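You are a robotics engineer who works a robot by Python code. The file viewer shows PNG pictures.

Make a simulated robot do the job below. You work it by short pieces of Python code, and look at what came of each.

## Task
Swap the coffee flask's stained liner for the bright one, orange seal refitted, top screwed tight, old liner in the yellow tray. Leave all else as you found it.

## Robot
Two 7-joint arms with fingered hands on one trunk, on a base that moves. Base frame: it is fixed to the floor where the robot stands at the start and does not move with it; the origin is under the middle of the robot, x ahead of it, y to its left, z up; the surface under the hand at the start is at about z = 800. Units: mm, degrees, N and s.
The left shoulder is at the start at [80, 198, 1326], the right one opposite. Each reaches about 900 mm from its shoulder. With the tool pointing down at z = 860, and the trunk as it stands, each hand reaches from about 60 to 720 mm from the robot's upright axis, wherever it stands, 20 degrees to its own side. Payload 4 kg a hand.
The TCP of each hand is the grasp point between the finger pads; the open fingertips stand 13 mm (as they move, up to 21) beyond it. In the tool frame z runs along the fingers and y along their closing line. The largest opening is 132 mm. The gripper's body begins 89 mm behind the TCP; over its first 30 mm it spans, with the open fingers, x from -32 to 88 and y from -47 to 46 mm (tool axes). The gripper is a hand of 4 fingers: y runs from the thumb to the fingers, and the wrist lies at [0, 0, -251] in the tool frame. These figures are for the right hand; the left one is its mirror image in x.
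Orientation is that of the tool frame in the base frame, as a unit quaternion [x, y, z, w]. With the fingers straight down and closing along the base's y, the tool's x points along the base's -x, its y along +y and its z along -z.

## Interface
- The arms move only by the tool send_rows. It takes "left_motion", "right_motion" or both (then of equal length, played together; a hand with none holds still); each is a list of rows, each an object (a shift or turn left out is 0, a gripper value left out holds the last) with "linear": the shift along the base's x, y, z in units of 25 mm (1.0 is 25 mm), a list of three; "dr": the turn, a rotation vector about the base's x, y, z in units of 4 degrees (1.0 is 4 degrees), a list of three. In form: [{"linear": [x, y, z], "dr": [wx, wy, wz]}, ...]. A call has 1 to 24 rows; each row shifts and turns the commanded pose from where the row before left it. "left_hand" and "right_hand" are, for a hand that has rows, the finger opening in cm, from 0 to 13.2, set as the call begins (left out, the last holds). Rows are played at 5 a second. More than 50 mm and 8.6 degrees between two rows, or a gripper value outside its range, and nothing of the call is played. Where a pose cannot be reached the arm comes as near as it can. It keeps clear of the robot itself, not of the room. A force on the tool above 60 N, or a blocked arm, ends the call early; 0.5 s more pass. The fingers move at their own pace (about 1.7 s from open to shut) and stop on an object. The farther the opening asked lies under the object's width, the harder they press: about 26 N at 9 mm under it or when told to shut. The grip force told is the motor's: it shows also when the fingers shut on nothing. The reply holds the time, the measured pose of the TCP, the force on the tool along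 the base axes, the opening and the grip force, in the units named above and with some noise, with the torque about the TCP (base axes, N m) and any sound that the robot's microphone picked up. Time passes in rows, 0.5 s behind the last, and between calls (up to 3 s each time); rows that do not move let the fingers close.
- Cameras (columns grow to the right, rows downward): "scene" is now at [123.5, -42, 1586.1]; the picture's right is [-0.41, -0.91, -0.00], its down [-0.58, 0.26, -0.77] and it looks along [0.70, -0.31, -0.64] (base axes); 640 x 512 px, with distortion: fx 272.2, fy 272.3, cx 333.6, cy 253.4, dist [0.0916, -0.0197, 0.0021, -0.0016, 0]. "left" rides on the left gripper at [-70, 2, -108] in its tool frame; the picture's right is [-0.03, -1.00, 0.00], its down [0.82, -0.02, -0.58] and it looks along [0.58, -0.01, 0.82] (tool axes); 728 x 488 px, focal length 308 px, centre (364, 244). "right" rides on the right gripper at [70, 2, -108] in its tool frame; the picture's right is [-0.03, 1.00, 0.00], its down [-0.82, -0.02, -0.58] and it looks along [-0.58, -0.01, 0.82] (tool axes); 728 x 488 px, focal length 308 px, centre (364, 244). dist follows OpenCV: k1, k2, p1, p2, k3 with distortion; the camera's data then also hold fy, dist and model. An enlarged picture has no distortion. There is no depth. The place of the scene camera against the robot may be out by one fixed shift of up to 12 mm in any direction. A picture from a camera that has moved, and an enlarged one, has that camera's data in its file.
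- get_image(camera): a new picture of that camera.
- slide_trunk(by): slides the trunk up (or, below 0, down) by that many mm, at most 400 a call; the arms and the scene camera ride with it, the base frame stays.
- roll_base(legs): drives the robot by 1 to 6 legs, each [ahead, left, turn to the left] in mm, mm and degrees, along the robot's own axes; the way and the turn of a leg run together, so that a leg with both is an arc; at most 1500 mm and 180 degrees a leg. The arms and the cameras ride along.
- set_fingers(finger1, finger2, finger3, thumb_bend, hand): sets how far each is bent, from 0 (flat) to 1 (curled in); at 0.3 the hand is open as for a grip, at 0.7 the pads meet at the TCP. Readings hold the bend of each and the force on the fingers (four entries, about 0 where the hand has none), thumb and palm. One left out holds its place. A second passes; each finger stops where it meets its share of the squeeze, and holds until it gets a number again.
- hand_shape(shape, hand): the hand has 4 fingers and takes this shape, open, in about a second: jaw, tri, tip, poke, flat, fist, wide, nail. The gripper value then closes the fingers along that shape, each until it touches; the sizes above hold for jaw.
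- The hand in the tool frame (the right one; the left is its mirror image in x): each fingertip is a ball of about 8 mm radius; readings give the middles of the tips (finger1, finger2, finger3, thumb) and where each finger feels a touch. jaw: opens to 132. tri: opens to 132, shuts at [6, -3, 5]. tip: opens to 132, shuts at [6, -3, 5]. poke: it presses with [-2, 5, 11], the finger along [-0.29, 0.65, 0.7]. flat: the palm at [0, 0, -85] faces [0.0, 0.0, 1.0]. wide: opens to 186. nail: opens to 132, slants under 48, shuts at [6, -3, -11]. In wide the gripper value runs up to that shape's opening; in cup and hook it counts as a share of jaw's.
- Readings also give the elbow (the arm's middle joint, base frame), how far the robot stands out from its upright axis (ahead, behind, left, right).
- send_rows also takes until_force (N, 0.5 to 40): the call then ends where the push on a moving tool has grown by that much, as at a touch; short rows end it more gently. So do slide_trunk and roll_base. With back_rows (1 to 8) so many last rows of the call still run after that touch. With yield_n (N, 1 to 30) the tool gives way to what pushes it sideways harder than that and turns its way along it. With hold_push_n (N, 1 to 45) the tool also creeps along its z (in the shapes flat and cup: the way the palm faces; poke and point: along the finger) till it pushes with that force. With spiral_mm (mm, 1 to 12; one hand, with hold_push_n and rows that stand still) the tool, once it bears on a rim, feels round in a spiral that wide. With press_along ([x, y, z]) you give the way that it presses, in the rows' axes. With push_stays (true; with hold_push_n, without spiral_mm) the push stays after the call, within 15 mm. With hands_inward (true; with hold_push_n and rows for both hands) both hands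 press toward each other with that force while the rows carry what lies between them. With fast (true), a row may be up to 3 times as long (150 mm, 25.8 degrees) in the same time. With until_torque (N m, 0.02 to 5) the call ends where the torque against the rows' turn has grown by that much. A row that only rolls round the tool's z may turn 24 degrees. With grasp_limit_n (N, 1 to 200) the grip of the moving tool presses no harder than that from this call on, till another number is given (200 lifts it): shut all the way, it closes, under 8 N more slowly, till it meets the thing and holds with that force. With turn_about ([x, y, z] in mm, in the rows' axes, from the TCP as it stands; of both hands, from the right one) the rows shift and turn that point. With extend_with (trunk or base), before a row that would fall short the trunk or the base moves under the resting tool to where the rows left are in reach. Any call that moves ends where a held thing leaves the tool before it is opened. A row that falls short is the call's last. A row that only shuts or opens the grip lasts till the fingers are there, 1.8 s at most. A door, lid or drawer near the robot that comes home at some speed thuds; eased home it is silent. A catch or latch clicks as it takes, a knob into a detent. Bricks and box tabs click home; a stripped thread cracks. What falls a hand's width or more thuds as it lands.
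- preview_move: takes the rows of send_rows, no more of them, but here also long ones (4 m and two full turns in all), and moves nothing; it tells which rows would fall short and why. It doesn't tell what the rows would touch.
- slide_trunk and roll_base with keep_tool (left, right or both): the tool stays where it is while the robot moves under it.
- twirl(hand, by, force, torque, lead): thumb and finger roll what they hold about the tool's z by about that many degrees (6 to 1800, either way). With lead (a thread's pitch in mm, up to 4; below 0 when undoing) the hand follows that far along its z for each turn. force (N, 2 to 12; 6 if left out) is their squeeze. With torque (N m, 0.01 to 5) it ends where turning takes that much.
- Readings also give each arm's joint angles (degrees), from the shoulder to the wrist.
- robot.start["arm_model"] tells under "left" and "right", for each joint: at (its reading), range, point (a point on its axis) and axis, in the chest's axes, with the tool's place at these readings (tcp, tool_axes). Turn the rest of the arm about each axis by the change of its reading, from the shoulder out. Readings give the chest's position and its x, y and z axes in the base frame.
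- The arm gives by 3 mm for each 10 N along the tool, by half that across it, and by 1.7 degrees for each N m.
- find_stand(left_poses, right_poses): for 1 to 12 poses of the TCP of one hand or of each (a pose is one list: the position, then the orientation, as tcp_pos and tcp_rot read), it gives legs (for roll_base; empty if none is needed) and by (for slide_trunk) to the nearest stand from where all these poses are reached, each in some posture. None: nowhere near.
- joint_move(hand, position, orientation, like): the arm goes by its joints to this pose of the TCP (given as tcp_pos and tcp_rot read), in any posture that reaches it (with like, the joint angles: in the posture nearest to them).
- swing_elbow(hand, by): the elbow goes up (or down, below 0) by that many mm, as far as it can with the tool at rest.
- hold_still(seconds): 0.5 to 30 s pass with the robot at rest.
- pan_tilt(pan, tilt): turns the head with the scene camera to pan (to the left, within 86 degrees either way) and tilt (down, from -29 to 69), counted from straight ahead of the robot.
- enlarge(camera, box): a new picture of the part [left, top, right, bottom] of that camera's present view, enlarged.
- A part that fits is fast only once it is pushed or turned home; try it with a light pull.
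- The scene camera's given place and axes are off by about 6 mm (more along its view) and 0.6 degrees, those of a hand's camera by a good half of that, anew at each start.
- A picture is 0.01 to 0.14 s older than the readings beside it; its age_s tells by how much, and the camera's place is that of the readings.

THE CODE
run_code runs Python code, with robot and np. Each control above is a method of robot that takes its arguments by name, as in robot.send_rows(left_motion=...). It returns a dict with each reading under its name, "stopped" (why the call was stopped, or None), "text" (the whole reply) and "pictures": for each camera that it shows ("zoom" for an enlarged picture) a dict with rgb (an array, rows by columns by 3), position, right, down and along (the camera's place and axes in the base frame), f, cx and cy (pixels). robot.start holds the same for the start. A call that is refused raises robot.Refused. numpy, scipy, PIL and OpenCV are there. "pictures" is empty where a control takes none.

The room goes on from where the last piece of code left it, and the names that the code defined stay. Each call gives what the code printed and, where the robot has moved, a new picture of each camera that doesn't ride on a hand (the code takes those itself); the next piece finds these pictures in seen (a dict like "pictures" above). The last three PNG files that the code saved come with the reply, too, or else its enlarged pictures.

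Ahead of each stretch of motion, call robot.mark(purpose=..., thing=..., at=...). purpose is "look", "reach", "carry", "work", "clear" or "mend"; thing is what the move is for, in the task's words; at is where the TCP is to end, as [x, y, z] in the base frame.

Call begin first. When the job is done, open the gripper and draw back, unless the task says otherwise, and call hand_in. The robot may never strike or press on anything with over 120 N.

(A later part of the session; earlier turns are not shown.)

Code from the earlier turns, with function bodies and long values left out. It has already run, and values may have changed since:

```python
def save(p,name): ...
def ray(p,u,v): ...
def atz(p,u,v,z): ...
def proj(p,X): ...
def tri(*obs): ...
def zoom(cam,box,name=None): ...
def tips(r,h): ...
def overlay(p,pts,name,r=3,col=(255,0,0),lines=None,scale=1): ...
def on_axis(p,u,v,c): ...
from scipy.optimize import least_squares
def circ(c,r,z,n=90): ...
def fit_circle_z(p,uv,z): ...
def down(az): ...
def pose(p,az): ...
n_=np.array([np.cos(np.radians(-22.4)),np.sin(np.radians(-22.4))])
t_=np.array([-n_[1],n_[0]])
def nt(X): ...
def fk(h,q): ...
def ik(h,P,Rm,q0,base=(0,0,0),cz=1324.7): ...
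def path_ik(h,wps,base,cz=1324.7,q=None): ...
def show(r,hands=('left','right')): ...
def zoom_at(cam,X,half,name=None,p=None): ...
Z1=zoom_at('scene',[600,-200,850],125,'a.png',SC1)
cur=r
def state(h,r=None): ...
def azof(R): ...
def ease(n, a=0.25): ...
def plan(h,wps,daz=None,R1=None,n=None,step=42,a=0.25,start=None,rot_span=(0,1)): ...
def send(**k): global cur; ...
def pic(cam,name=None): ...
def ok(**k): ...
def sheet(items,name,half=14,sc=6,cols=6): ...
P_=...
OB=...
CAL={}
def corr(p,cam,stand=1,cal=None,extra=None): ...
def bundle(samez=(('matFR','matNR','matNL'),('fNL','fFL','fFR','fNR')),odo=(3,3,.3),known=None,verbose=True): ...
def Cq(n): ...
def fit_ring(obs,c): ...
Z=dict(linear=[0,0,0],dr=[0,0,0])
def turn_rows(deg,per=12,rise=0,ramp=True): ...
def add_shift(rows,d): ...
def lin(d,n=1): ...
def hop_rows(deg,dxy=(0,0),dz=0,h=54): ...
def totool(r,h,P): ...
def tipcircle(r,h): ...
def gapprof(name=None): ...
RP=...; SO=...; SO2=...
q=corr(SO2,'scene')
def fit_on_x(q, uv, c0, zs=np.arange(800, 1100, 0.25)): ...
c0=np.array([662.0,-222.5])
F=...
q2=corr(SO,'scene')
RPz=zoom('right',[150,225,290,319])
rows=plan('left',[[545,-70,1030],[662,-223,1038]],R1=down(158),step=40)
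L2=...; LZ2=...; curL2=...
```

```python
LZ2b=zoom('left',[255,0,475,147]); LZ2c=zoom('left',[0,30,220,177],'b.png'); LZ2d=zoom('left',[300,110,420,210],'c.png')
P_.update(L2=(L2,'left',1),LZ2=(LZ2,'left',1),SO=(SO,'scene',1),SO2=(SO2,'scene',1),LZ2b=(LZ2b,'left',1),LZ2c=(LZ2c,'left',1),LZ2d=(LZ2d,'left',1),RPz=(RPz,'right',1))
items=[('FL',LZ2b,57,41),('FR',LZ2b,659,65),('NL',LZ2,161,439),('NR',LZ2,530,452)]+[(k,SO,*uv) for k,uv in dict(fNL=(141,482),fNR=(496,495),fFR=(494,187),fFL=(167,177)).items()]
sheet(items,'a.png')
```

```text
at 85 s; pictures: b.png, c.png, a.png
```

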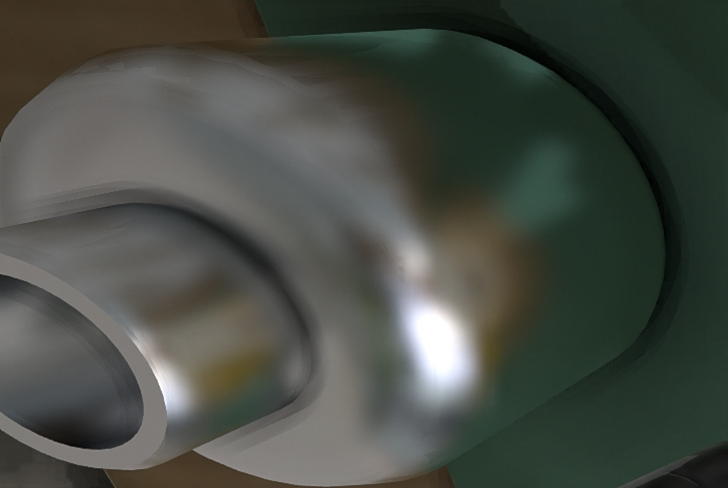

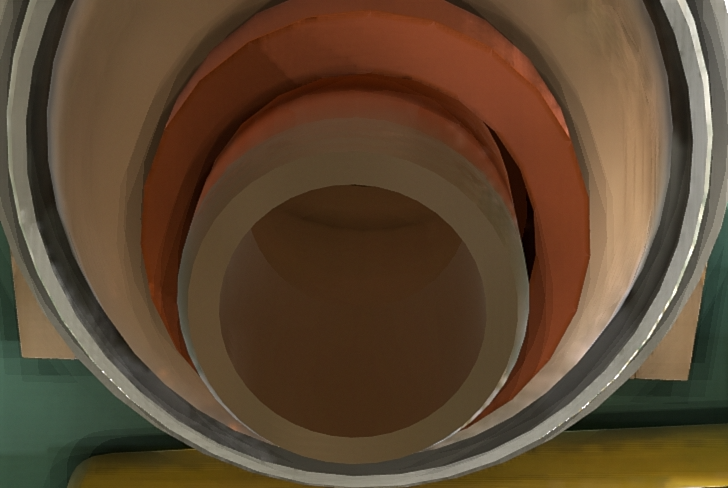

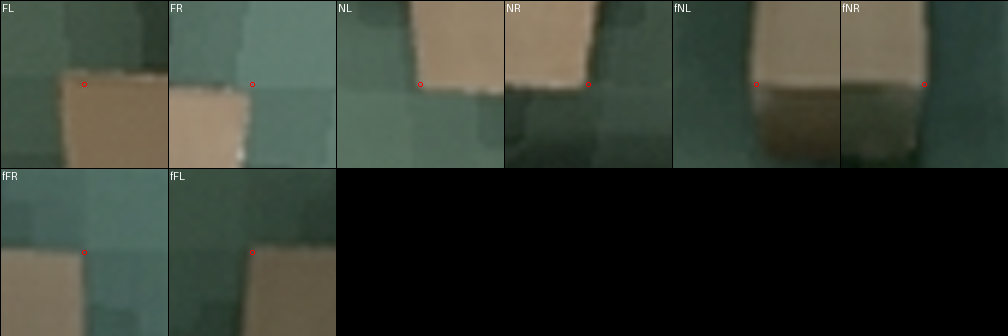

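```python
OB['fFL'].update(LZ2b=(53,39),SO=(166.7,176)); OB['fFR'].update(LZ2b=(658.5,66),SO=(494,186.7))
OB['fNL'].update(LZ2=(160.5,439.3),SO=(140,482)); OB['fNR'].update(LZ2=(529.5,452.5),SO=(496.3,495))
OB.pop('ltop',None)
CI=dict(
 oneck=([662,-223,988,15],dict(SO2=F['neck_in'],LZ2d=[(219,315),(250,225),(352,185),(450,222),(486,312),(450,400),(355,437),(255,400)],RPz=[(157,320),(175,293),(220,287),(270,300),(305,330),(175,363),(215,387),(250,396)])),
 ringtop=([661,-224,970,27.2],dict(SO2=F['ring_top'],LZ2d=[(143,210),(175,110),(260,35),(365,12),(470,40),(555,125),(589,225),(570,325)])),
 lip=([662,-223,934,46.5],dict(SO2=F['lip_in'],LZ2=[(163,300),(190,205),(265,150),(350,136),(440,160),(505,225),(530,310),(515,390)])),
 nneck=([750,-46,966,15],dict(ZLa=[(224,143),(240,110),(275,99),(306,108),(317,131),(302,165),(268,178),(236,168)],ZL=[(217,108),(235,80),(268,70),(298,77),(309,97),(292,125),(255,137),(228,129)],LZ2c=[(0,274),(60,297),(115,345),(143,405),(130,441),(95,450),(45,440),(0,413)])),
 nbot=([751,-46,820,43.5],dict(ZLa=[(237,390),(280,430),(340,444),(400,428),(445,385)],LZ2c=[(470,36),(550,70),(620,135),(660,215),(660,290)])),
)
def bundle2(samez=(('matFR','matNR','matNL'),('fNL','fFL','fFR','fNR')),odo=(3,3,.3),verbose=True,extra=None):
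    names=list(OB); X0=np.array([tri(*[(P_[n][0],*uv) for n,uv in OB[k].items()])[0] for k in names])
    cn=list(CI); C0=np.array([CI[k][0] for k in cn],float)
    groups=[]; gi={}
    for n in P_:
        for j,(c_,pp) in enumerate(groups):
            if c_==P_[n][1] and np.linalg.norm(pp-P_[n][0]['position'])<1.0: gi[n]=j;break
        else: gi[n]=len(groups); groups.append((P_[n][1],np.array(P_[n][0]['position'])))
    G=len(groups); m=24+6*G
    def unpack(x):
        cal=dict(right=x[0:6],left=x[6:12],scene=x[12:18],shift=x[18:21],odo=x[21:24]); return cal,x[24:m].reshape(G,6),x[m:m+X0.size].reshape(-1,3),x[m+X0.size:].reshape(-1,4)
    sig=np.r_[[2.5,2.5,3.5,.35,.35,.35]*2,[4,4,7,.6,.6,.6],[6,6,6],odo,[.7,.7,.7,.1,.1,.1]*G]
    def f(x,det=False):
        cal,E,X,C=unpack(x); res=[]; D={}
        Q={n:corr(*P_[n],cal=cal,extra=E[gi[n]]) for n in P_}
        for k,Xk in zip(names,X):
            for n,uv in OB[k].items():
                e=proj(Q[n],Xk)-uv; s=max(0.8,Q[n]['f']/1100); res+=list(e/s); D[k,n]=e/s
        for k,Ck in zip(cn,C):
            for n,uvs in CI[k][1].items():
                q=Q[n]; uv=np.array(uvs,float); d=q['along'][None]+((uv[:,0]-q['cx'])/q['f'])[:,None]*q['right']+((uv[:,1]-q['cy'])/q['f'])[:,None]*q['down']
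                Pp=q['position']+d*((Ck[2]-q['position'][2])/d[:,2])[:,None]
                e=(np.linalg.norm(Pp[:,:2]-Ck[:2],axis=1)-Ck[3])/0.4; res+=list(e); D[k,n]=e
        for g in samez:
            z=np.array([X[names.index(k),2] for k in g]); res+=list((z-z.mean())/0.3)
        if extra: res+=list(extra(dict(zip(names,X)),dict(zip(cn,C)),Q))
        if det: return D
        return np.r_[res,x[:len(sig)]/sig]
    s=least_squares(f,np.r_[np.zeros(len(sig)),X0.ravel(),C0.ravel()],loss='soft_l1',f_scale=2)
    cal,E,X,C=unpack(s.x); sd=np.sqrt(np.diag(np.linalg.pinv(s.jac.T@s.jac))); _,_,sX,sC=unpack(sd)
    if verbose:
        print('cost',s.cost,{k:np.round(v,2).tolist() for k,v in cal.items()})
        for k,a,b in zip(names+cn,list(X)+list(C),list(sX)+list(sC)): print(k,a,b)
        print({k:v.round(1).tolist() for k,v in f(s.x,True).items() if np.abs(v).max()>2})
    CAL.update(cal); return dict(zip(names+cn,list(X)+list(C)))
def ex(X,C,Q): return [*( (C['nneck'][:2]-C['nbot'][:2])/0.5 ), (C['nbot'][2]-X['matFR'][2]-1.5)/1.5]
X=bundle2(extra=ex)
print('left tips in L2',proj(corr(L2,'left'),tips(curL2,'left')))
```

```text
cost 45.90523860916856 {'right': [1.4, 1.79, 4.99, -0.55, 0.17, 0.09], 'left': [-0.02, 1.17, -0.74, 0.14, 0.17, 0.23], 'scene': [-1.49, -0.77, 2.82, -0.6, 0.45, 0.34], 'shift': [5.43, 1.84, -1.66], 'odo': [-0.27, -0.98, 0.14]}
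matFR [ 651.9 -552.8  820.4] [1.  1.1 2.9]
matNR [ 304.2 -405.1  820.3] [1.5 1.6 2.9]
fNL [ 623.5 -125.   832.6] [1.  1.1 2.6]
fFL [ 760.9 -183.4  832.6] [1.  1.1 2.7]
fFR [ 702.8 -320.9  832.7] [0.8 0.9 2.7]
fNR [ 565.  -262.9  832.6] [0.9 0.9 2.6]
tip [ 662.9 -222.4 1100.1] [0.9 1.1 2.4]
card [ 812.9 -364.6  807.2] [1.4 1.1 3. ]
matNL [520.9 107.  820.3] [1.4 1.7 2.9]
oneck [ 664.6 -223.4  985.7   15. ] [0.9 0.9 2.4 0.1]
ringtop [ 664.8 -224.7  966.6   27.3] [0.9 0.9 2.5 0.2]
lip [ 663.6 -223.   933.1   46.4] [0.9 0.9 2.5 0.2]
nneck [747.  -46.6 969.3  15.1] [1.3 1.4 2.4 0.1]
nbot [747.2 -46.2 824.8  42.4] [1.3 1.4 2.9 0.4]
{('lip', 'LZ2'): [0.5, 4.2, 0.4, -1.7, -0.4, 0.1, 0.1, -0.6], ('nbot', 'ZLa'): [2.9, -1.2, -0.7, 0.4, -0.1]}
left tips in L2 [[231.  180.5]
 [248.5 254.9]
 [474.2 257.8]
 [495.3 186.3]]
at 85 s; pictures: none, as the robot has not moved
```

```python
robot.mark(purpose='reach',thing='orange seal',at=[664.6,-224.7,968])
rows=plan('left',[[664.3,-224.7,968]],R1=down(158),step=18)+[Z]
if ok(left_motion=rows):
    r=send(left_motion=rows,left_hand=8.0)
    L3=pic('left'); curL3=cur
    overlay(corr(L3,'left'),tips(cur,'left'),'a.png',lines=[circ(X['oneck'],15,X['oneck'][2]),circ(X['ringtop'],27.3,X['ringtop'][2]),circ(X['lip'],46.4,X['lip'][2])],scale=2)
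    zoom_at('scene',[662,-222,960],35,'b.png')
```

```text
PREVIEW: every row is in reach
t 87.3 stopped: None
left [664.1, -222.6, 970.0] az 157.7 zaxis [0.003, -0.007, -1.0] F [-0.1, -0.1, 0.4] M [0.01, 0.02, 0.02] w 80.2 g 0.1 ff [0.0, 0.1, 0.1, 0.0, 0.0, 0.1] q [-21.6, 5.8, 43.5, 55.4, 132.2, 131.3, -115.2]
   right_touch [[15.7, 25.2, 2.0], [-16.1, 24.0, 2.8], [-16.1, -24.9, 3.4], [16.5, -30.8, -6.9]]
   left joints allow a turn about the tool's z of [60.0, -290.0]
at 87 s; pictures: scene, a.png, b.png
```

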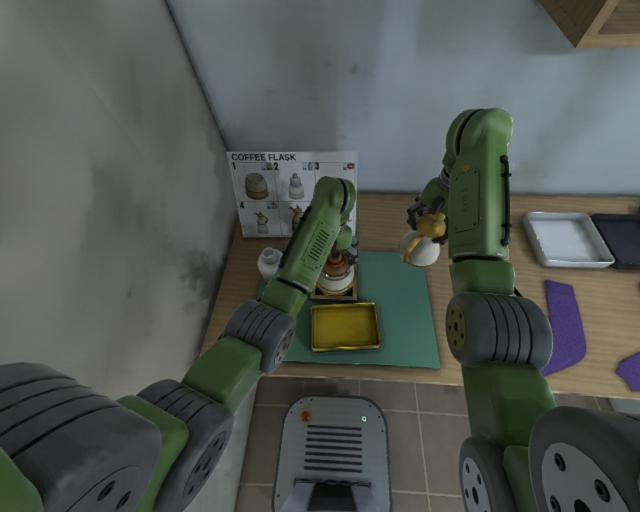

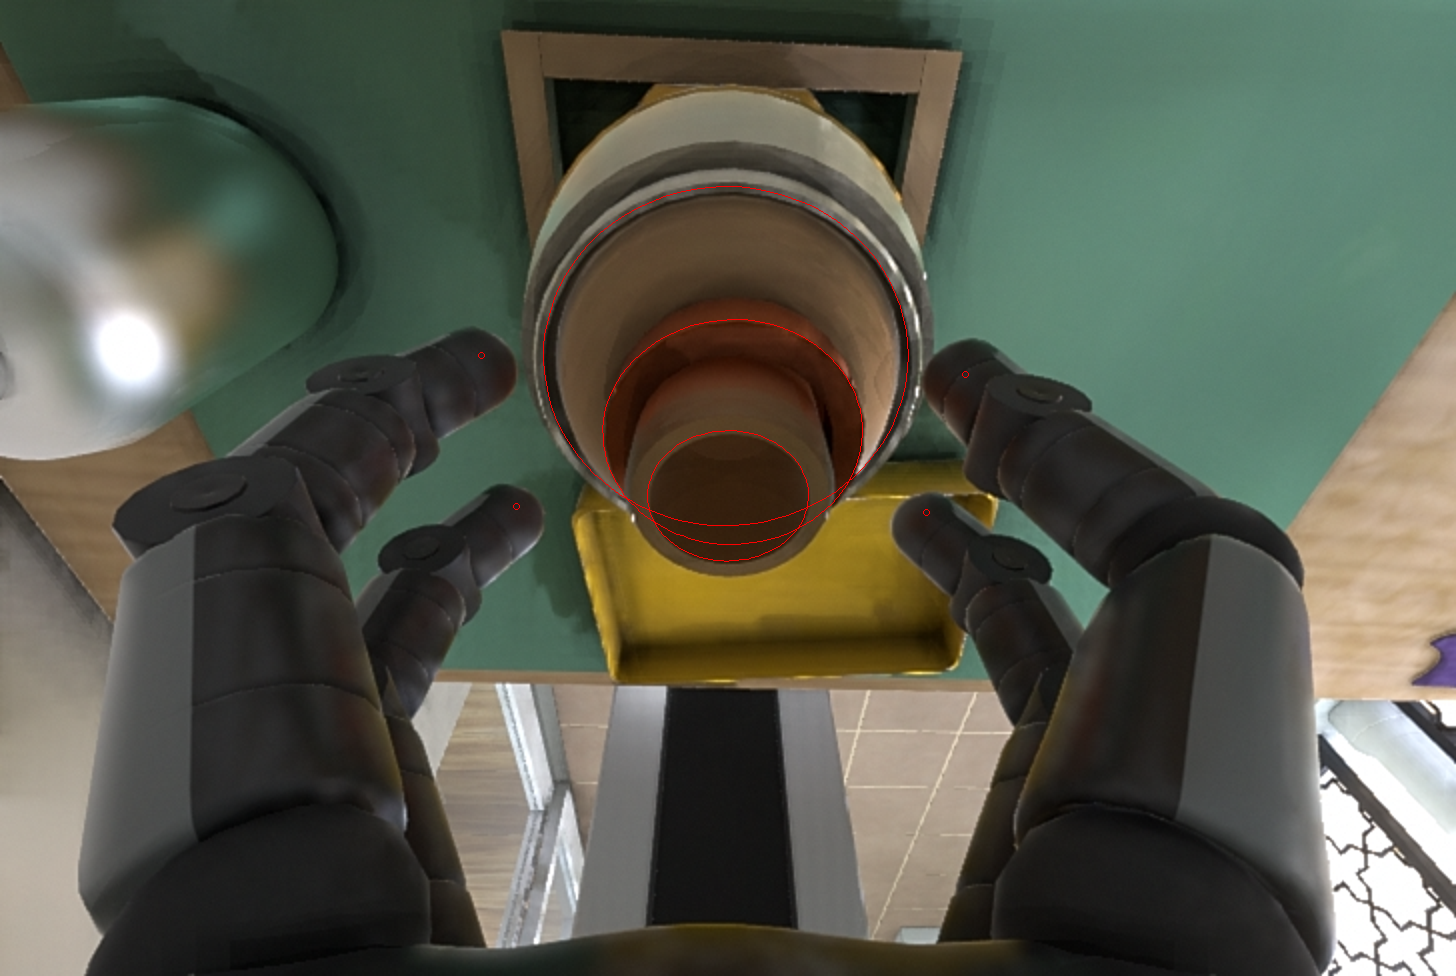

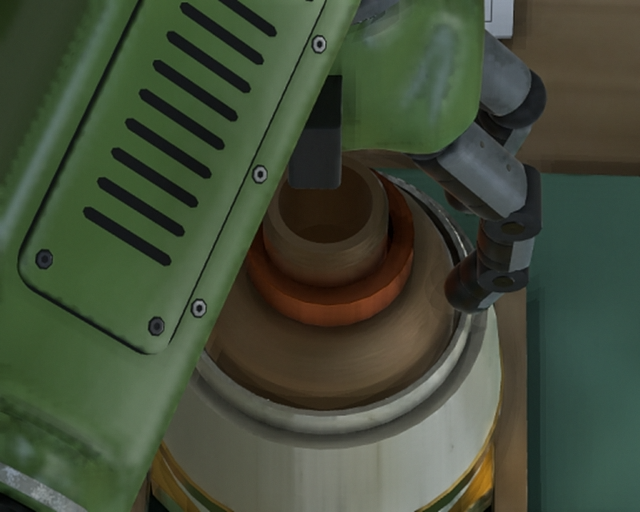

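```python
r=send(left_motion=lin([0.5,-1.6,-2])+[Z]*5,left_hand=3.0,grasp_limit_n=10)
print(r['left_fingertips'],r.get('left_touch'),tipcircle(r,'left')); curL4=cur
L4=pic('left'); overlay(corr(L4,'left'),tips(cur,'left'),'a.png',lines=[circ(X['oneck'],15,X['oneck'][2]),circ(X['ringtop'],27.3,X['ringtop'][2])],scale=2)
zoom_at('scene',[662,-222,960],30,'b.png');
```

```text
t 89.0 stopped: None
left [666.0, -223.2, 967.7] az 157.7 zaxis [0.001, -0.004, -1.0] F [0.0, 0.2, 0.8] M [0.0, -0.02, 0.0] w 39.5 g 9.8 ff [7.8, 8.6, 7.2, 0.1, 7.4, 0.0] q [-21.6, 6.4, 42.8, 55.0, 132.6, 130.7, -114.8]
   left_mean force [-0.01, -0.21, -0.36]
   left_touch [[-15.5, 22.1, 4.5], [14.7, 23.9, 4.8], [15.4, -23.2, 4.7], [-15.3, -22.4, 4.7]]
   right_mean force [-0.06, -0.02, -1.72]
   right_touch [[15.7, 24.5, 2.1], [-15.9, 23.7, 1.4], [-16.0, -25.3, 3.3], [16.0, -30.5, -6.7]]
   left joints allow a turn about the tool's z of [60.0, -290.0]
[[-18.0, 25.4, 4.4], [18.8, 27.8, 4.6], [19.3, -26.3, 5.2], [-19.1, -24.6, 4.6]] [[-15.5, 22.1, 4.5], [14.7, 23.9, 4.8], [15.4, -23.2, 4.7], [-15.3, -22.4, 4.7]] (array([1.7, 0.3]), np.float64(32.15690269035221))
at 89 s; pictures: scene, a.png, b.png
```

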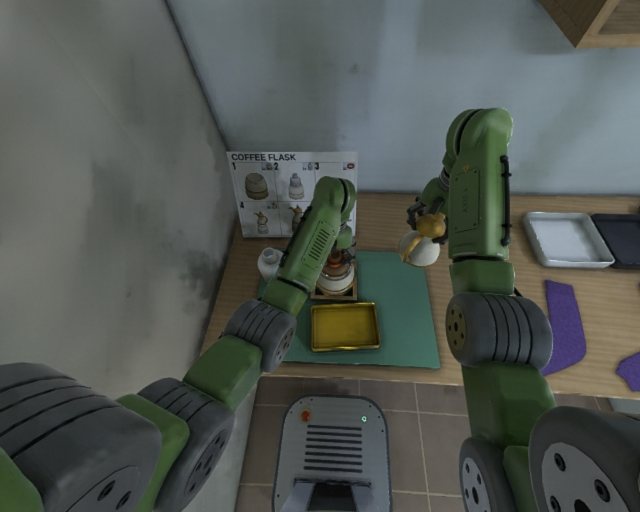

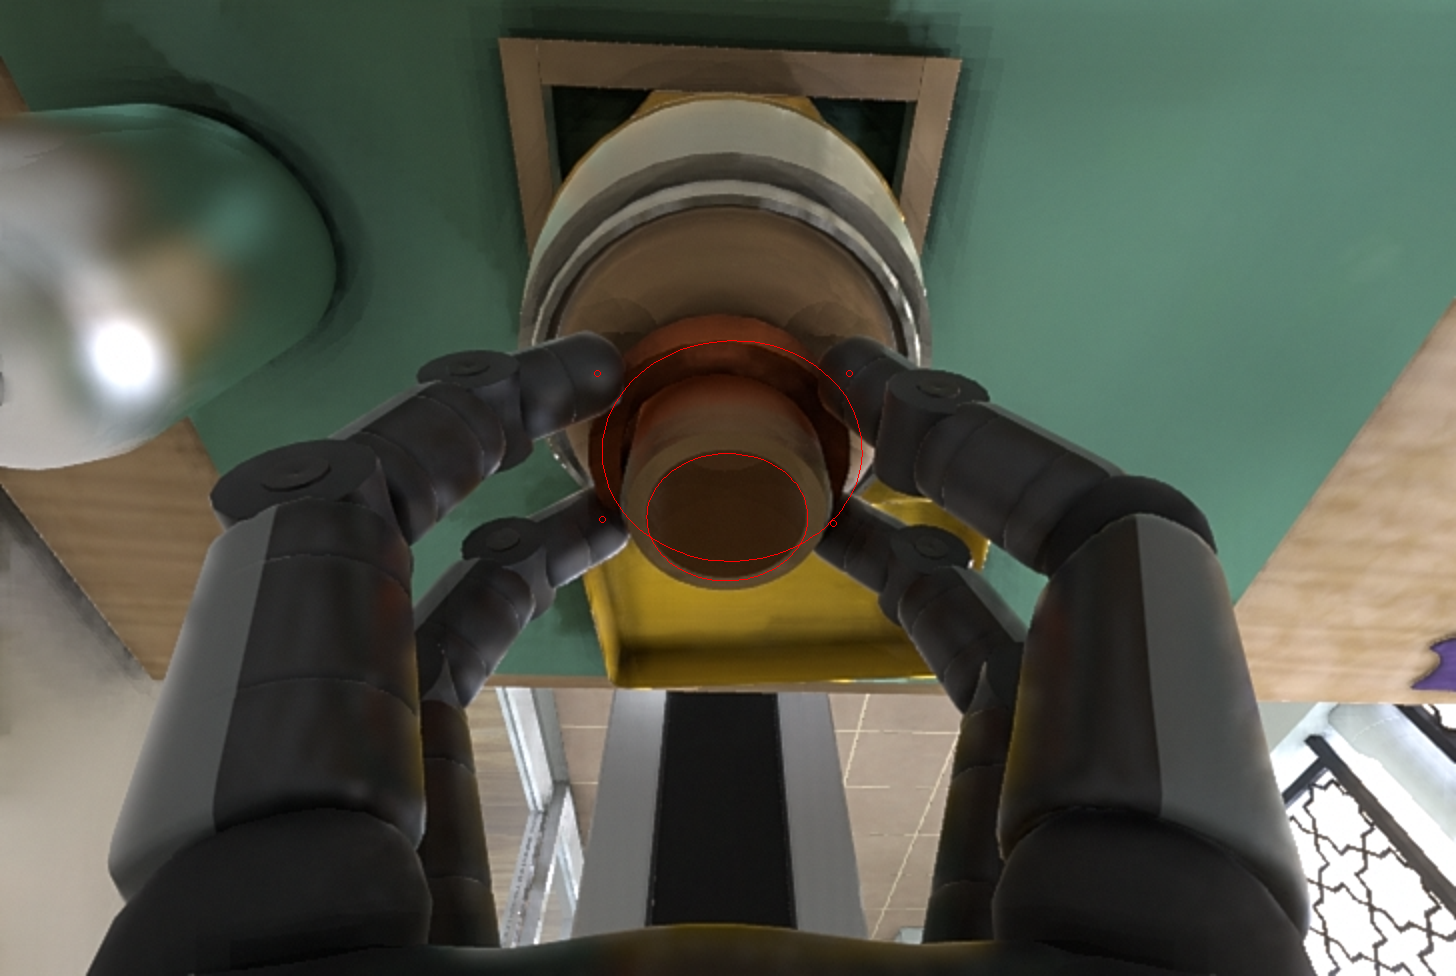

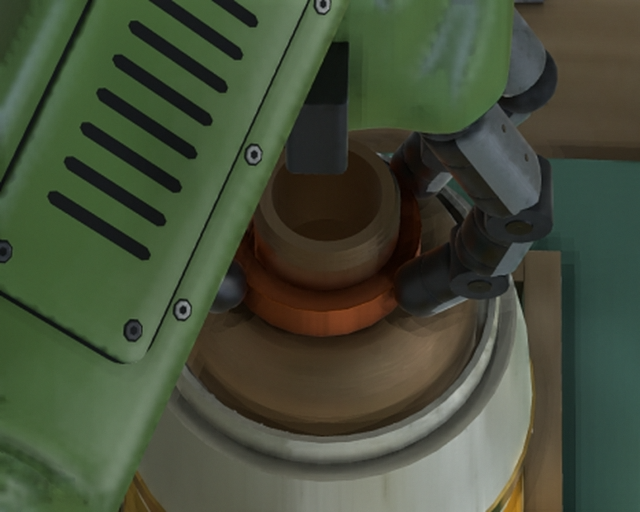

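```python
ringspot=520*n_+205*t_; print(ringspot)
robot.mark(purpose='carry',thing='orange seal',at=[float(ringspot[0]),float(ringspot[1]),836])
rows=[dict(linear=[0,0,z/25],dr=[0,0,0]) for z in (4,7,9,11,11,8)]
r=send(left_motion=rows); L5=pic('left','a.png'); curL5=cur; LZ5=zoom('left',[270,80,450,260],'b.png')
```

```text
[558.9  -8.6]
t 90.7 stopped: None
left [667.4, -224.4, 1016.4] az 158.2 zaxis [0.004, -0.003, -1.0] F [0.0, -0.6, -0.2] M [-0.01, 0.0, 0.01] w 39.6 g 9.9 ff [8.1, 8.8, 7.5, 0.0, 7.7, 0.0] q [-21.5, 5.4, 51.3, 52.9, 125.6, 140.6, -121.3]
   left_touch [[-14.9, 21.3, 4.2], [13.6, 24.2, 5.2], [14.6, -23.2, 4.9], [-15.2, -22.4, 5.1]]
   right_touch [[16.6, 23.5, 1.8], [-16.1, 24.6, 2.4], [-16.6, -25.0, 3.5], [15.8, -31.1, -6.6]]
   left joints allow a turn about the tool's z of [60.0, -310.0]
at 91 s; pictures: scene, a.png, b.png
```

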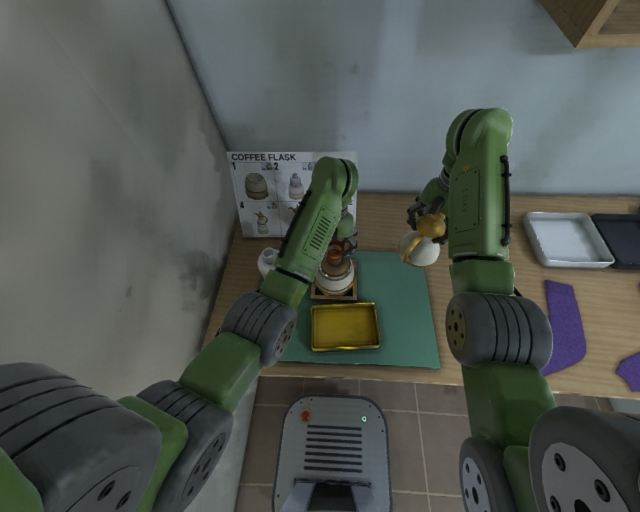

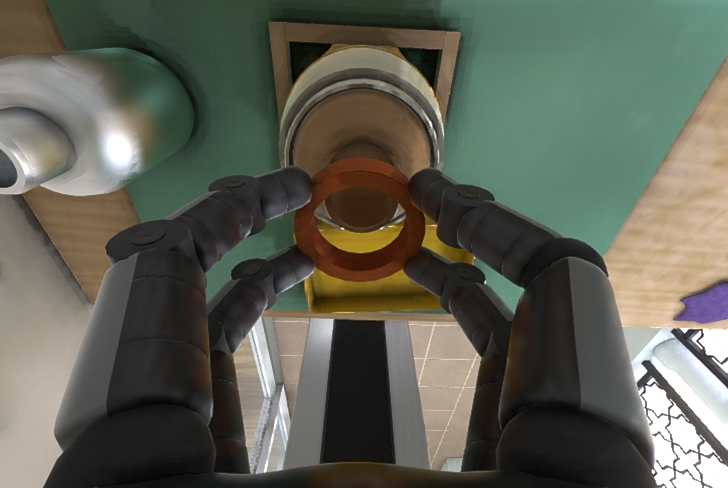

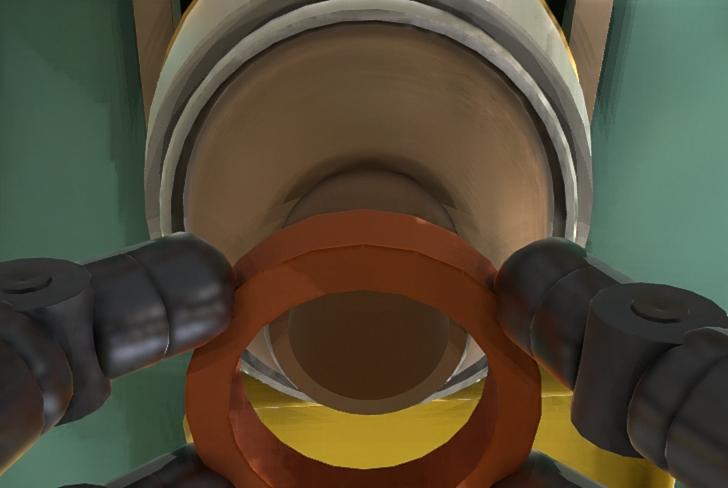

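```python
rows=plan('left',[[625,-130,1005],[570,-30,925],[558.9,-8.6,853]],R1=down(158),step=38)
if ok(left_motion=rows):
    r=send(left_motion=rows)
    r=send(left_motion=lin([0,0,-28],8),until_force=2.0)
    print(r['left_touch'],cur['chest position'],cur['right_tcp_pos']); L6=pic('left','a.png'); curL6=cur
    zoom_at('scene',[559,-9,830],35,'b.png')
```

```text
PREVIEW: every row is in reach
t 93.6 stopped: None
left [558.9, -9.5, 855.9] az 157.9 zaxis [0.0, 0.002, -1.0] F [1.0, 1.5, 0.2] M [0.0, 0.0, -0.02] w 38.9 g 10.0 ff [9.3, 9.8, 9.0, 0.0, 8.1, 0.1] q [-4.8, -36.5, 42.7, 86.1, 142.9, 112.7, -121.0]
   left_touch [[-14.9, 21.2, 4.6], [15.1, 23.6, 5.1], [15.2, -23.5, 4.7], [-15.0, -21.5, 4.6]]
   right_touch [[15.4, 24.4, 2.1], [-15.7, 24.0, 2.2], [-15.8, -25.1, 2.2], [16.0, -30.9, -6.8]]
   left joints allow a turn about the tool's z of [50.0, -290.0]
t 95.8 stopped: stopped in row 8 (left hand): the force on the tool changed by as much as was asked; the commanded pose now lies on the row's line, as far along as the tool got
left [556.9, -9.1, 831.6] az 157.9 zaxis [0.002, 0.002, -1.0] F [-1.0, -0.7, 0.1] M [-0.01, 0.04, -0.02] w 39.0 g 10.2 ff [10.1, 10.5, 9.8, 0.0, 9.6, 0.0] q [-4.8, -34.5, 39.4, 84.0, 145.5, 107.6, -118.5]
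   left_touch [[-15.3, 22.1, 5.2], [15.3, 24.0, 5.1], [15.1, -23.4, 5.0], [-14.6, -21.6, 5.0]]
   right_touch [[15.7, 24.2, 2.2], [-16.1, 24.0, 1.7], [-15.3, -25.0, 2.6], [16.1, -30.6, -6.9]]
   left joints allow a turn about the tool's z of [50.0, -290.0]
   stopped in row 8 (left hand) the force on the tool changed by as much as was asked; the commanded pose now lies on the row's line, as far along as the tool got
[[-15.3, 22.1, 5.2], [15.3, 24.0, 5.1], [15.1, -23.4, 5.0], [-14.6, -21.6, 5.0]] [177.6, -36.5, 1428.9] [580.3, -440.8, 1109.0]
at 96 s; pictures: scene, a.png, b.png
```

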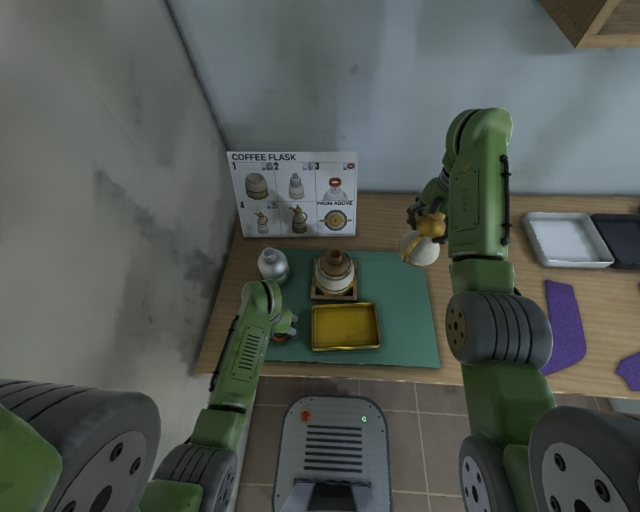

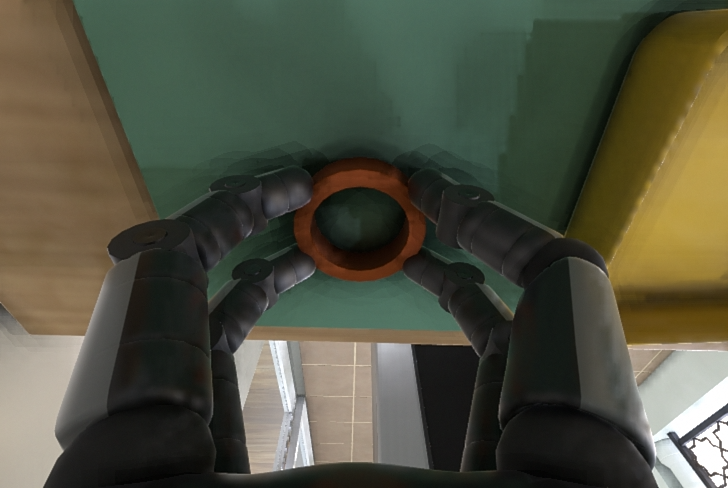

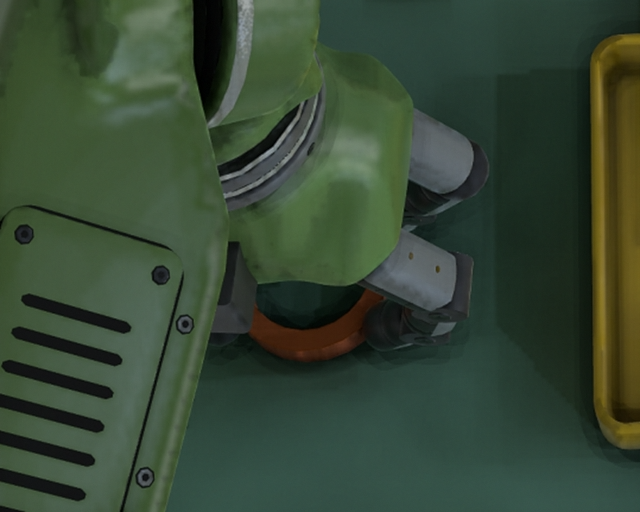

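```python
ringTCP=np.array(cur['left_tcp_pos']); 
q=corr(Z1,'scene'); tc=np.array([atz(q,u,v,846) for u,v in [(259,285),(426,277),(440,385),(259,397)]]); print(tc,tc.mean(0))
qL=corr(L2,'left'); print('tray',[atz(qL,u,v,846) for u,v in [(297,205),(475,197),(461,292),(312,296)]])
robot.mark(purpose='reach',thing='stained liner',at=[664.6,-223.4,976])
rows=[Z,Z]+plan('left',[[558,-11,865],[590,-70,975],[628,-146,1018],[661,-216,1018],[664.6,-223.4,995]],R1=down(158),step=36,a=0.2)
print(len(rows))
if ok(left_motion=rows):
    r=send(left_motion=rows,left_hand=6.6)
    L7=pic('left'); curL7=cur
    overlay(corr(L7,'left'),tips(cur,'left'),'a.png',lines=[circ(X['oneck'],15,X['oneck'][2]),circ(X['lip'],46.4,X['lip'][2])],scale=2)
```

```text
[[ 594.6 -119.1  846. ]
 [ 533.4 -308.9  846. ]
 [ 413.6 -269.2  846. ]
 [ 472.2  -78.5  846. ]] [ 503.4 -193.9  846. ]
tray [array([ 601.8, -125.4,  846. ]), array([ 542.3, -308.5,  846. ]), array([ 407.1, -268.3,  846. ]), array([471.4, -78.8, 846. ])]
16
PREVIEW: every row is in reach
t 100.5 stopped: None
left [663.5, -222.0, 997.0] az 157.9 zaxis [-0.001, -0.004, -1.0] F [0.5, 0.0, -0.1] M [0.0, 0.01, 0.03] w 65.8 g 0.1 ff [0.0, 0.0, 0.0, 0.0, 0.0, 0.0] q [-21.6, 4.9, 48.4, 54.5, 128.1, 137.2, -119.3]
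   right_touch [[15.2, 24.9, 2.2], [-16.3, 24.5, 2.1], [-16.4, -25.4, 2.8], [16.3, -31.1, -5.9]]
   left joints allow a turn about the tool's z of [60.0, -300.0]
at 100 s; pictures: scene, a.png
```

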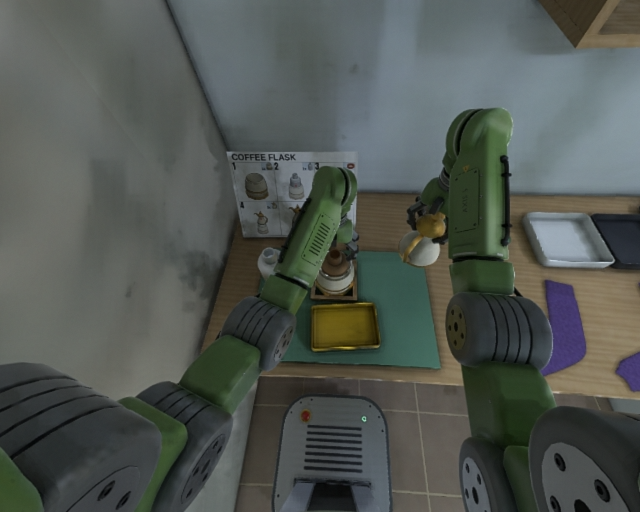

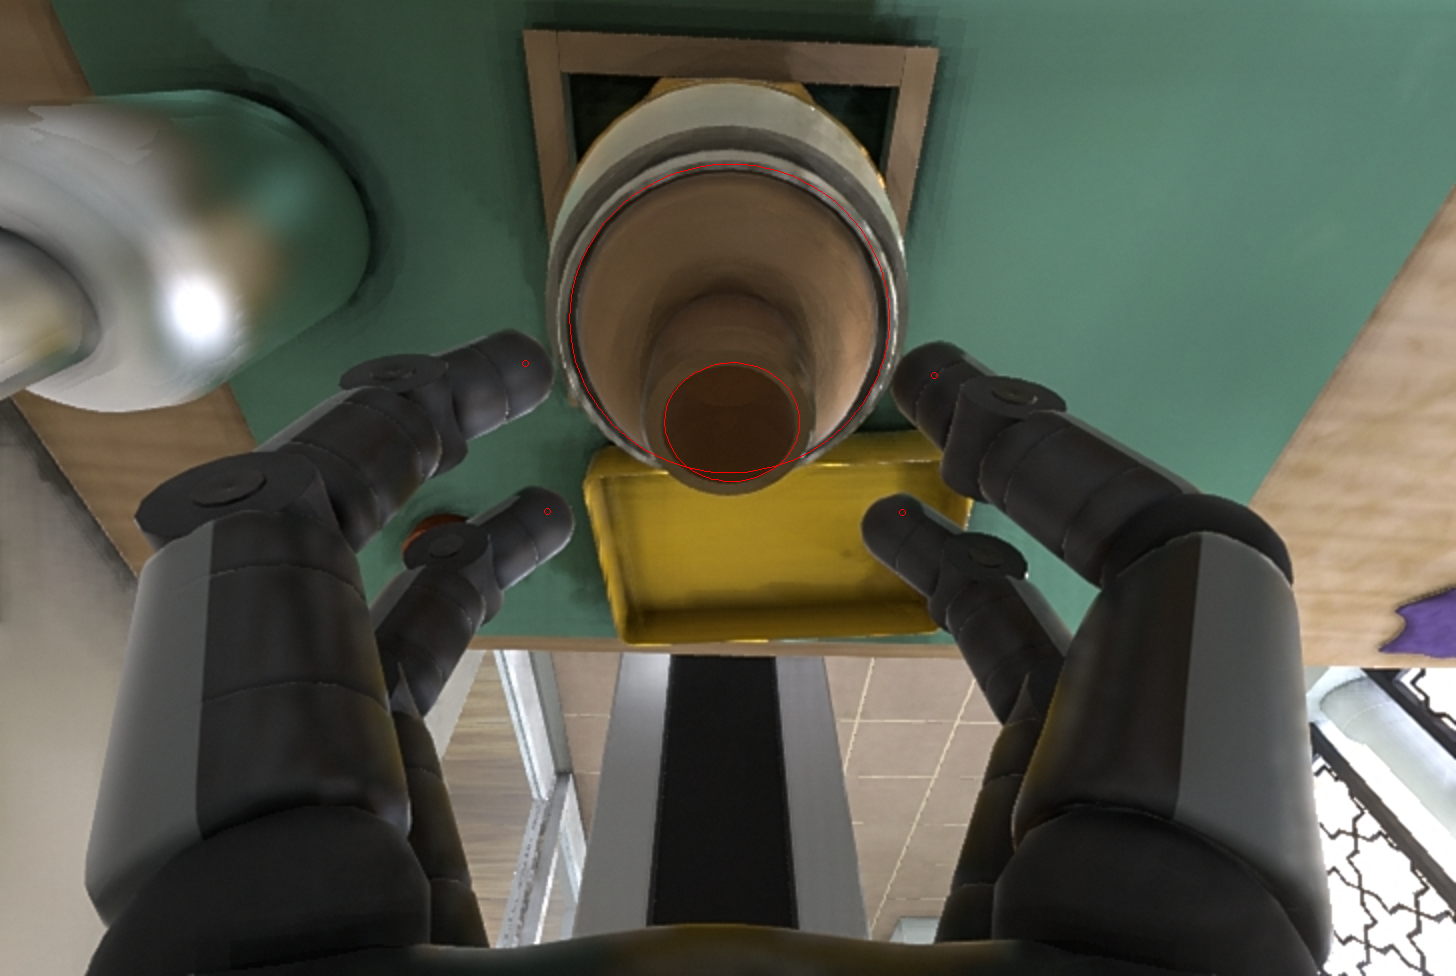

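```python
r=send(left_motion=[dict(linear=[0.1/25,-0.4/25,z/25],dr=[0,0,0]) for z in (-8,-8,-5)])
r=send(left_motion=[Z]*5,left_hand=0.5,grasp_limit_n=14)
cL,rL=tipcircle(r,'left'); p,R=state('left'); print(r['left_fingertips'],cL,rL,p+R.apply([*cL,0])); curL8=cur
L8=pic('left'); overlay(corr(L8,'left'),tips(cur,'left'),'a.png',lines=[circ(X['oneck'],15,X['oneck'][2]),circ(X['lip'],46.4,X['lip'][2])],scale=2)
```

```text
t 101.6 stopped: None
left [664.1, -223.4, 975.5] az 158.3 zaxis [0.002, -0.002, -1.0] F [0.2, 0.2, 0.9] M [-0.01, 0.02, 0.01] w 65.8 g 0.1 ff [0.1, 0.1, 0.0, 0.0, 0.0, 0.0] q [-21.6, 6.0, 44.2, 55.0, 131.3, 132.6, -115.6]
   right_touch [[16.2, 24.2, 2.1], [-17.1, 23.8, 2.2], [-15.7, -24.2, 3.1], [17.1, -31.4, -7.1]]
   left joints allow a turn about the tool's z of [60.0, -300.0]
t 104.1 stopped: None
left [664.1, -223.5, 975.0] az 158.3 zaxis [0.002, -0.002, -1.0] F [0.5, 0.1, -0.5] M [0.0, 0.04, -0.02] w 22.5 g 10.1 ff [6.3, 6.0, 6.1, 0.0, 5.5, 0.0] q [-21.6, 5.9, 44.2, 55.1, 131.4, 132.5, -115.5]
   left_mean force [-0.21, -0.23, 0.1]
   left_touch [[-13.7, 12.3, 3.1], [13.6, 12.1, 3.6], [14.0, -12.3, 3.5], [-15.3, -12.7, 3.6]]
   right_mean force [-0.06, -0.07, -1.59]
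   right_touch [[16.2, 23.8, 1.6], [-15.9, 23.5, 1.9], [-15.0, -24.7, 2.6], [15.7, -31.5, -6.8]]
   left joints allow a turn about the tool's z of [60.0, -300.0]
[[-18.0, 16.0, 4.0], [17.2, 16.3, 3.6], [17.8, -17.8, 3.9], [-18.8, -16.5, 4.3]] [-0.1 -0.9] 24.496100118799223 [ 663.8 -224.4  975. ]
at 104 s; pictures: scene, a.png
```

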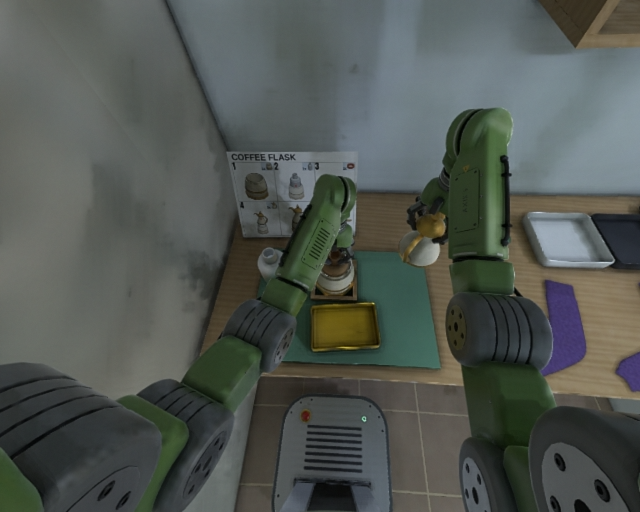

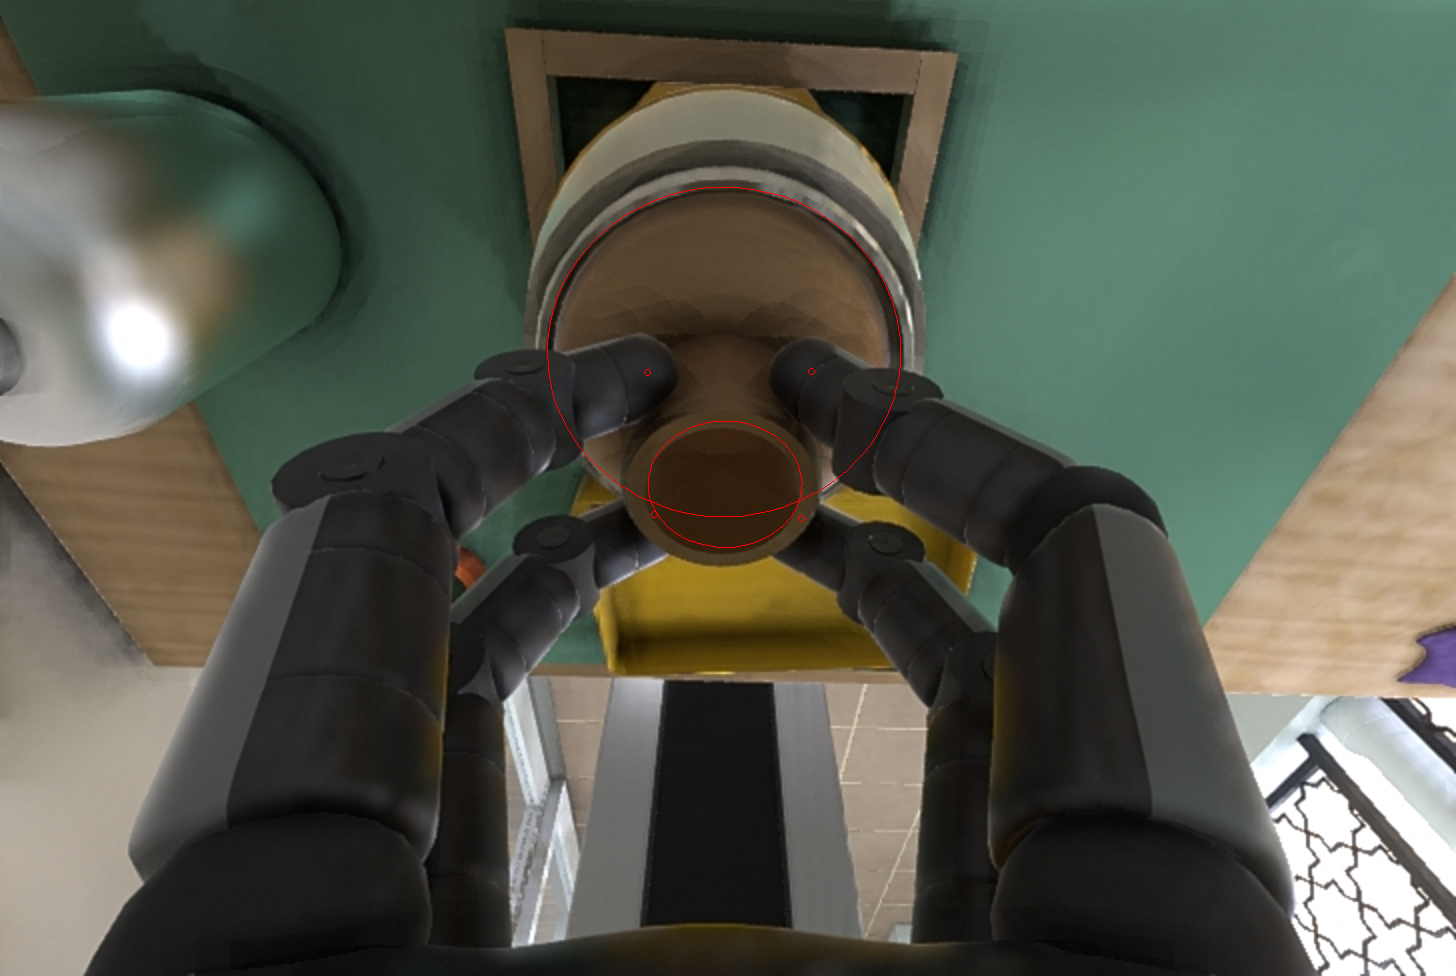

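```python
robot.mark(purpose='carry',thing='stained liner',at=[503,-194,960])
rows=[dict(linear=[0,0,z/25],dr=[0,0,0]) for z in (4,8,12,15,16,16,16,15,11,6)]
if ok(left_motion=rows):
    r=send(left_motion=rows); curL9=cur
    L9=pic('left','a.png'); SL9=zoom_at('scene',[662,-222,980],50,'b.png'); RL9=pic('right','c.png')
```

```text
PREVIEW: every row is in reach
t 106.6 stopped: None
left [666.0, -224.3, 1094.0] az 158.3 zaxis [0.002, -0.002, -1.0] F [-0.2, 0.1, -2.4] M [-0.06, -0.04, 0.02] w 22.7 g 14.1 ff [10.6, 11.0, 11.3, 0.1, 11.0, 0.1] q [-21.7, 4.1, 68.9, 41.9, 115.9, 152.8, -130.9]
   left_touch [[-14.4, 11.8, 3.3], [14.9, 12.1, 4.5], [15.1, -12.9, 4.1], [-15.4, -12.0, 4.5]]
   right_touch [[16.1, 23.8, 1.0], [-16.2, 24.6, 2.0], [-16.8, -24.9, 3.6], [15.6, -30.4, -7.4]]
   left joints allow a turn about the tool's z of [60.0, -310.0]
at 107 s; pictures: scene, a.png, b.png, c.png
```

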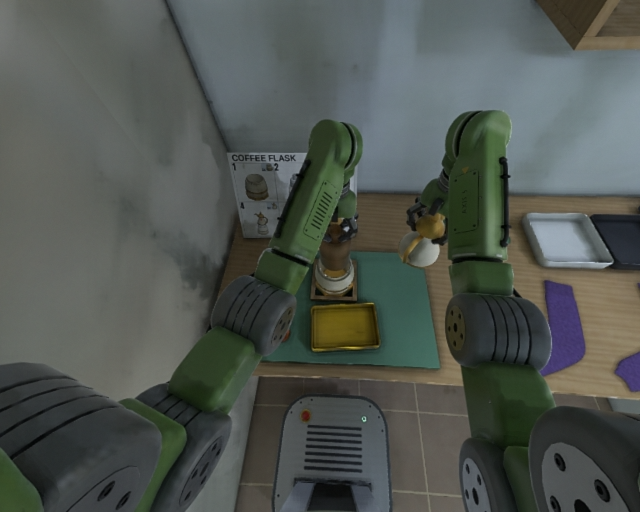

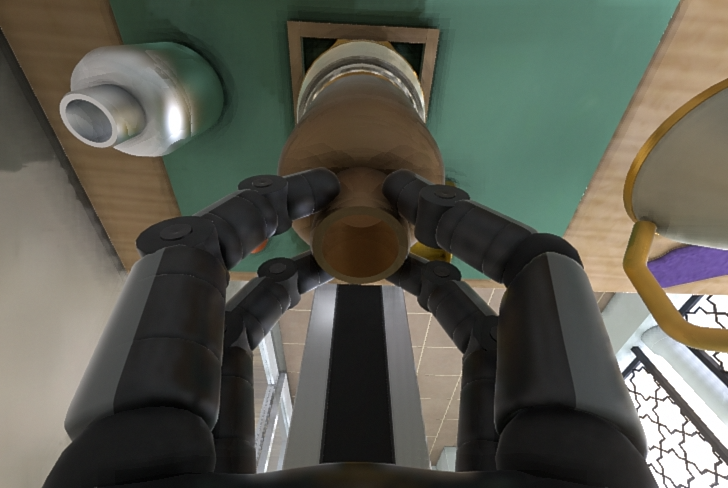

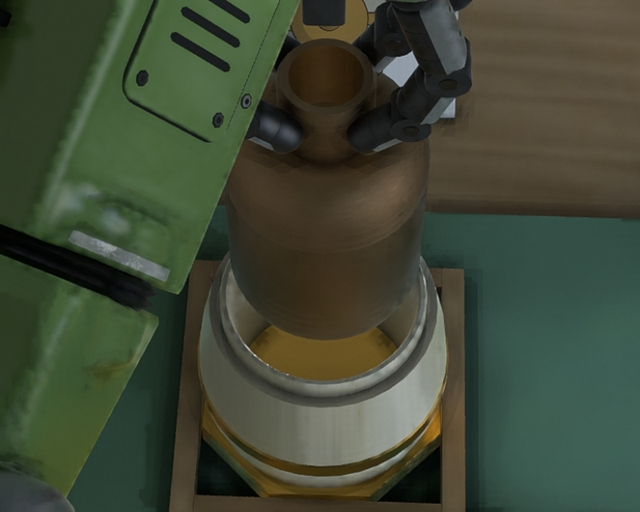

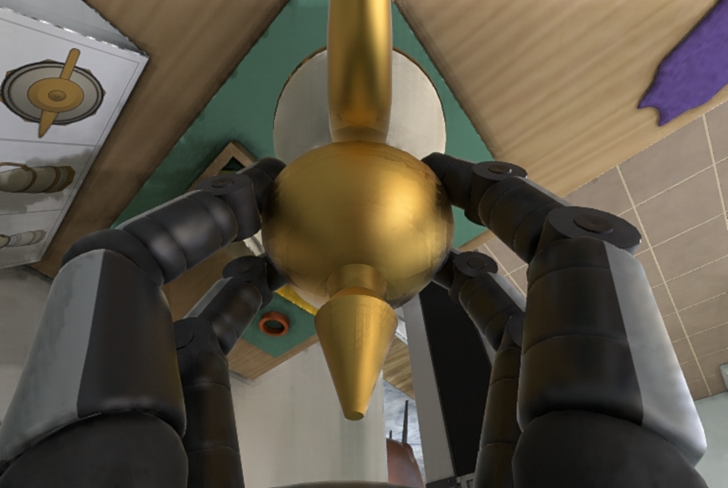

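```python
LZ9=zoom('left',[45,30,240,161],'a.png'); LZ9b=zoom('left',[540,70,728,360],'b.png')
print('bottom',fit_on_x(corr(SL9,'scene'),[(238,290),(270,325),(325,340),(380,325),(413,288)],np.array([665.7,-225.2])))
tray=np.array([497.,-218.])
robot.mark(purpose='carry',thing='stained liner',at=[497,-218,958])
rows=plan('left',[[570,-221,1090],[507,-218.5,1045],[497,-218,982]],R1=down(158),step=30)
if ok(left_motion=rows):
    r=send(left_motion=rows)
    zoom_at('scene',[497,-218,880],55,'c.png')
```

```text
bottom (np.float64(963.5), array([ 665.9, -224.9]), np.float64(43.6), np.float64(0.06))
PREVIEW: every row is in reach
t 109.3 stopped: None
left [496.8, -215.3, 981.0] az 157.6 zaxis [-0.002, -0.002, -1.0] F [0.4, 0.0, -2.5] M [-0.01, 0.0, 0.0] w 22.7 g 14.4 ff [11.8, 11.8, 12.4, 0.1, 11.6, 0.1] q [-39.5, -22.7, 61.0, 70.7, 126.3, 139.8, -103.3]
   left_touch [[-14.8, 11.7, 3.6], [15.9, 11.6, 4.0], [15.0, -11.7, 3.8], [-15.1, -12.8, 3.3]]
   right_touch [[15.5, 23.9, 1.9], [-15.3, 23.8, 3.0], [-16.6, -24.4, 2.8], [16.4, -32.3, -6.9]]
   left joints allow a turn about the tool's z of [80.0, -290.0]
at 109 s; pictures: scene, a.png, b.png, c.png
```

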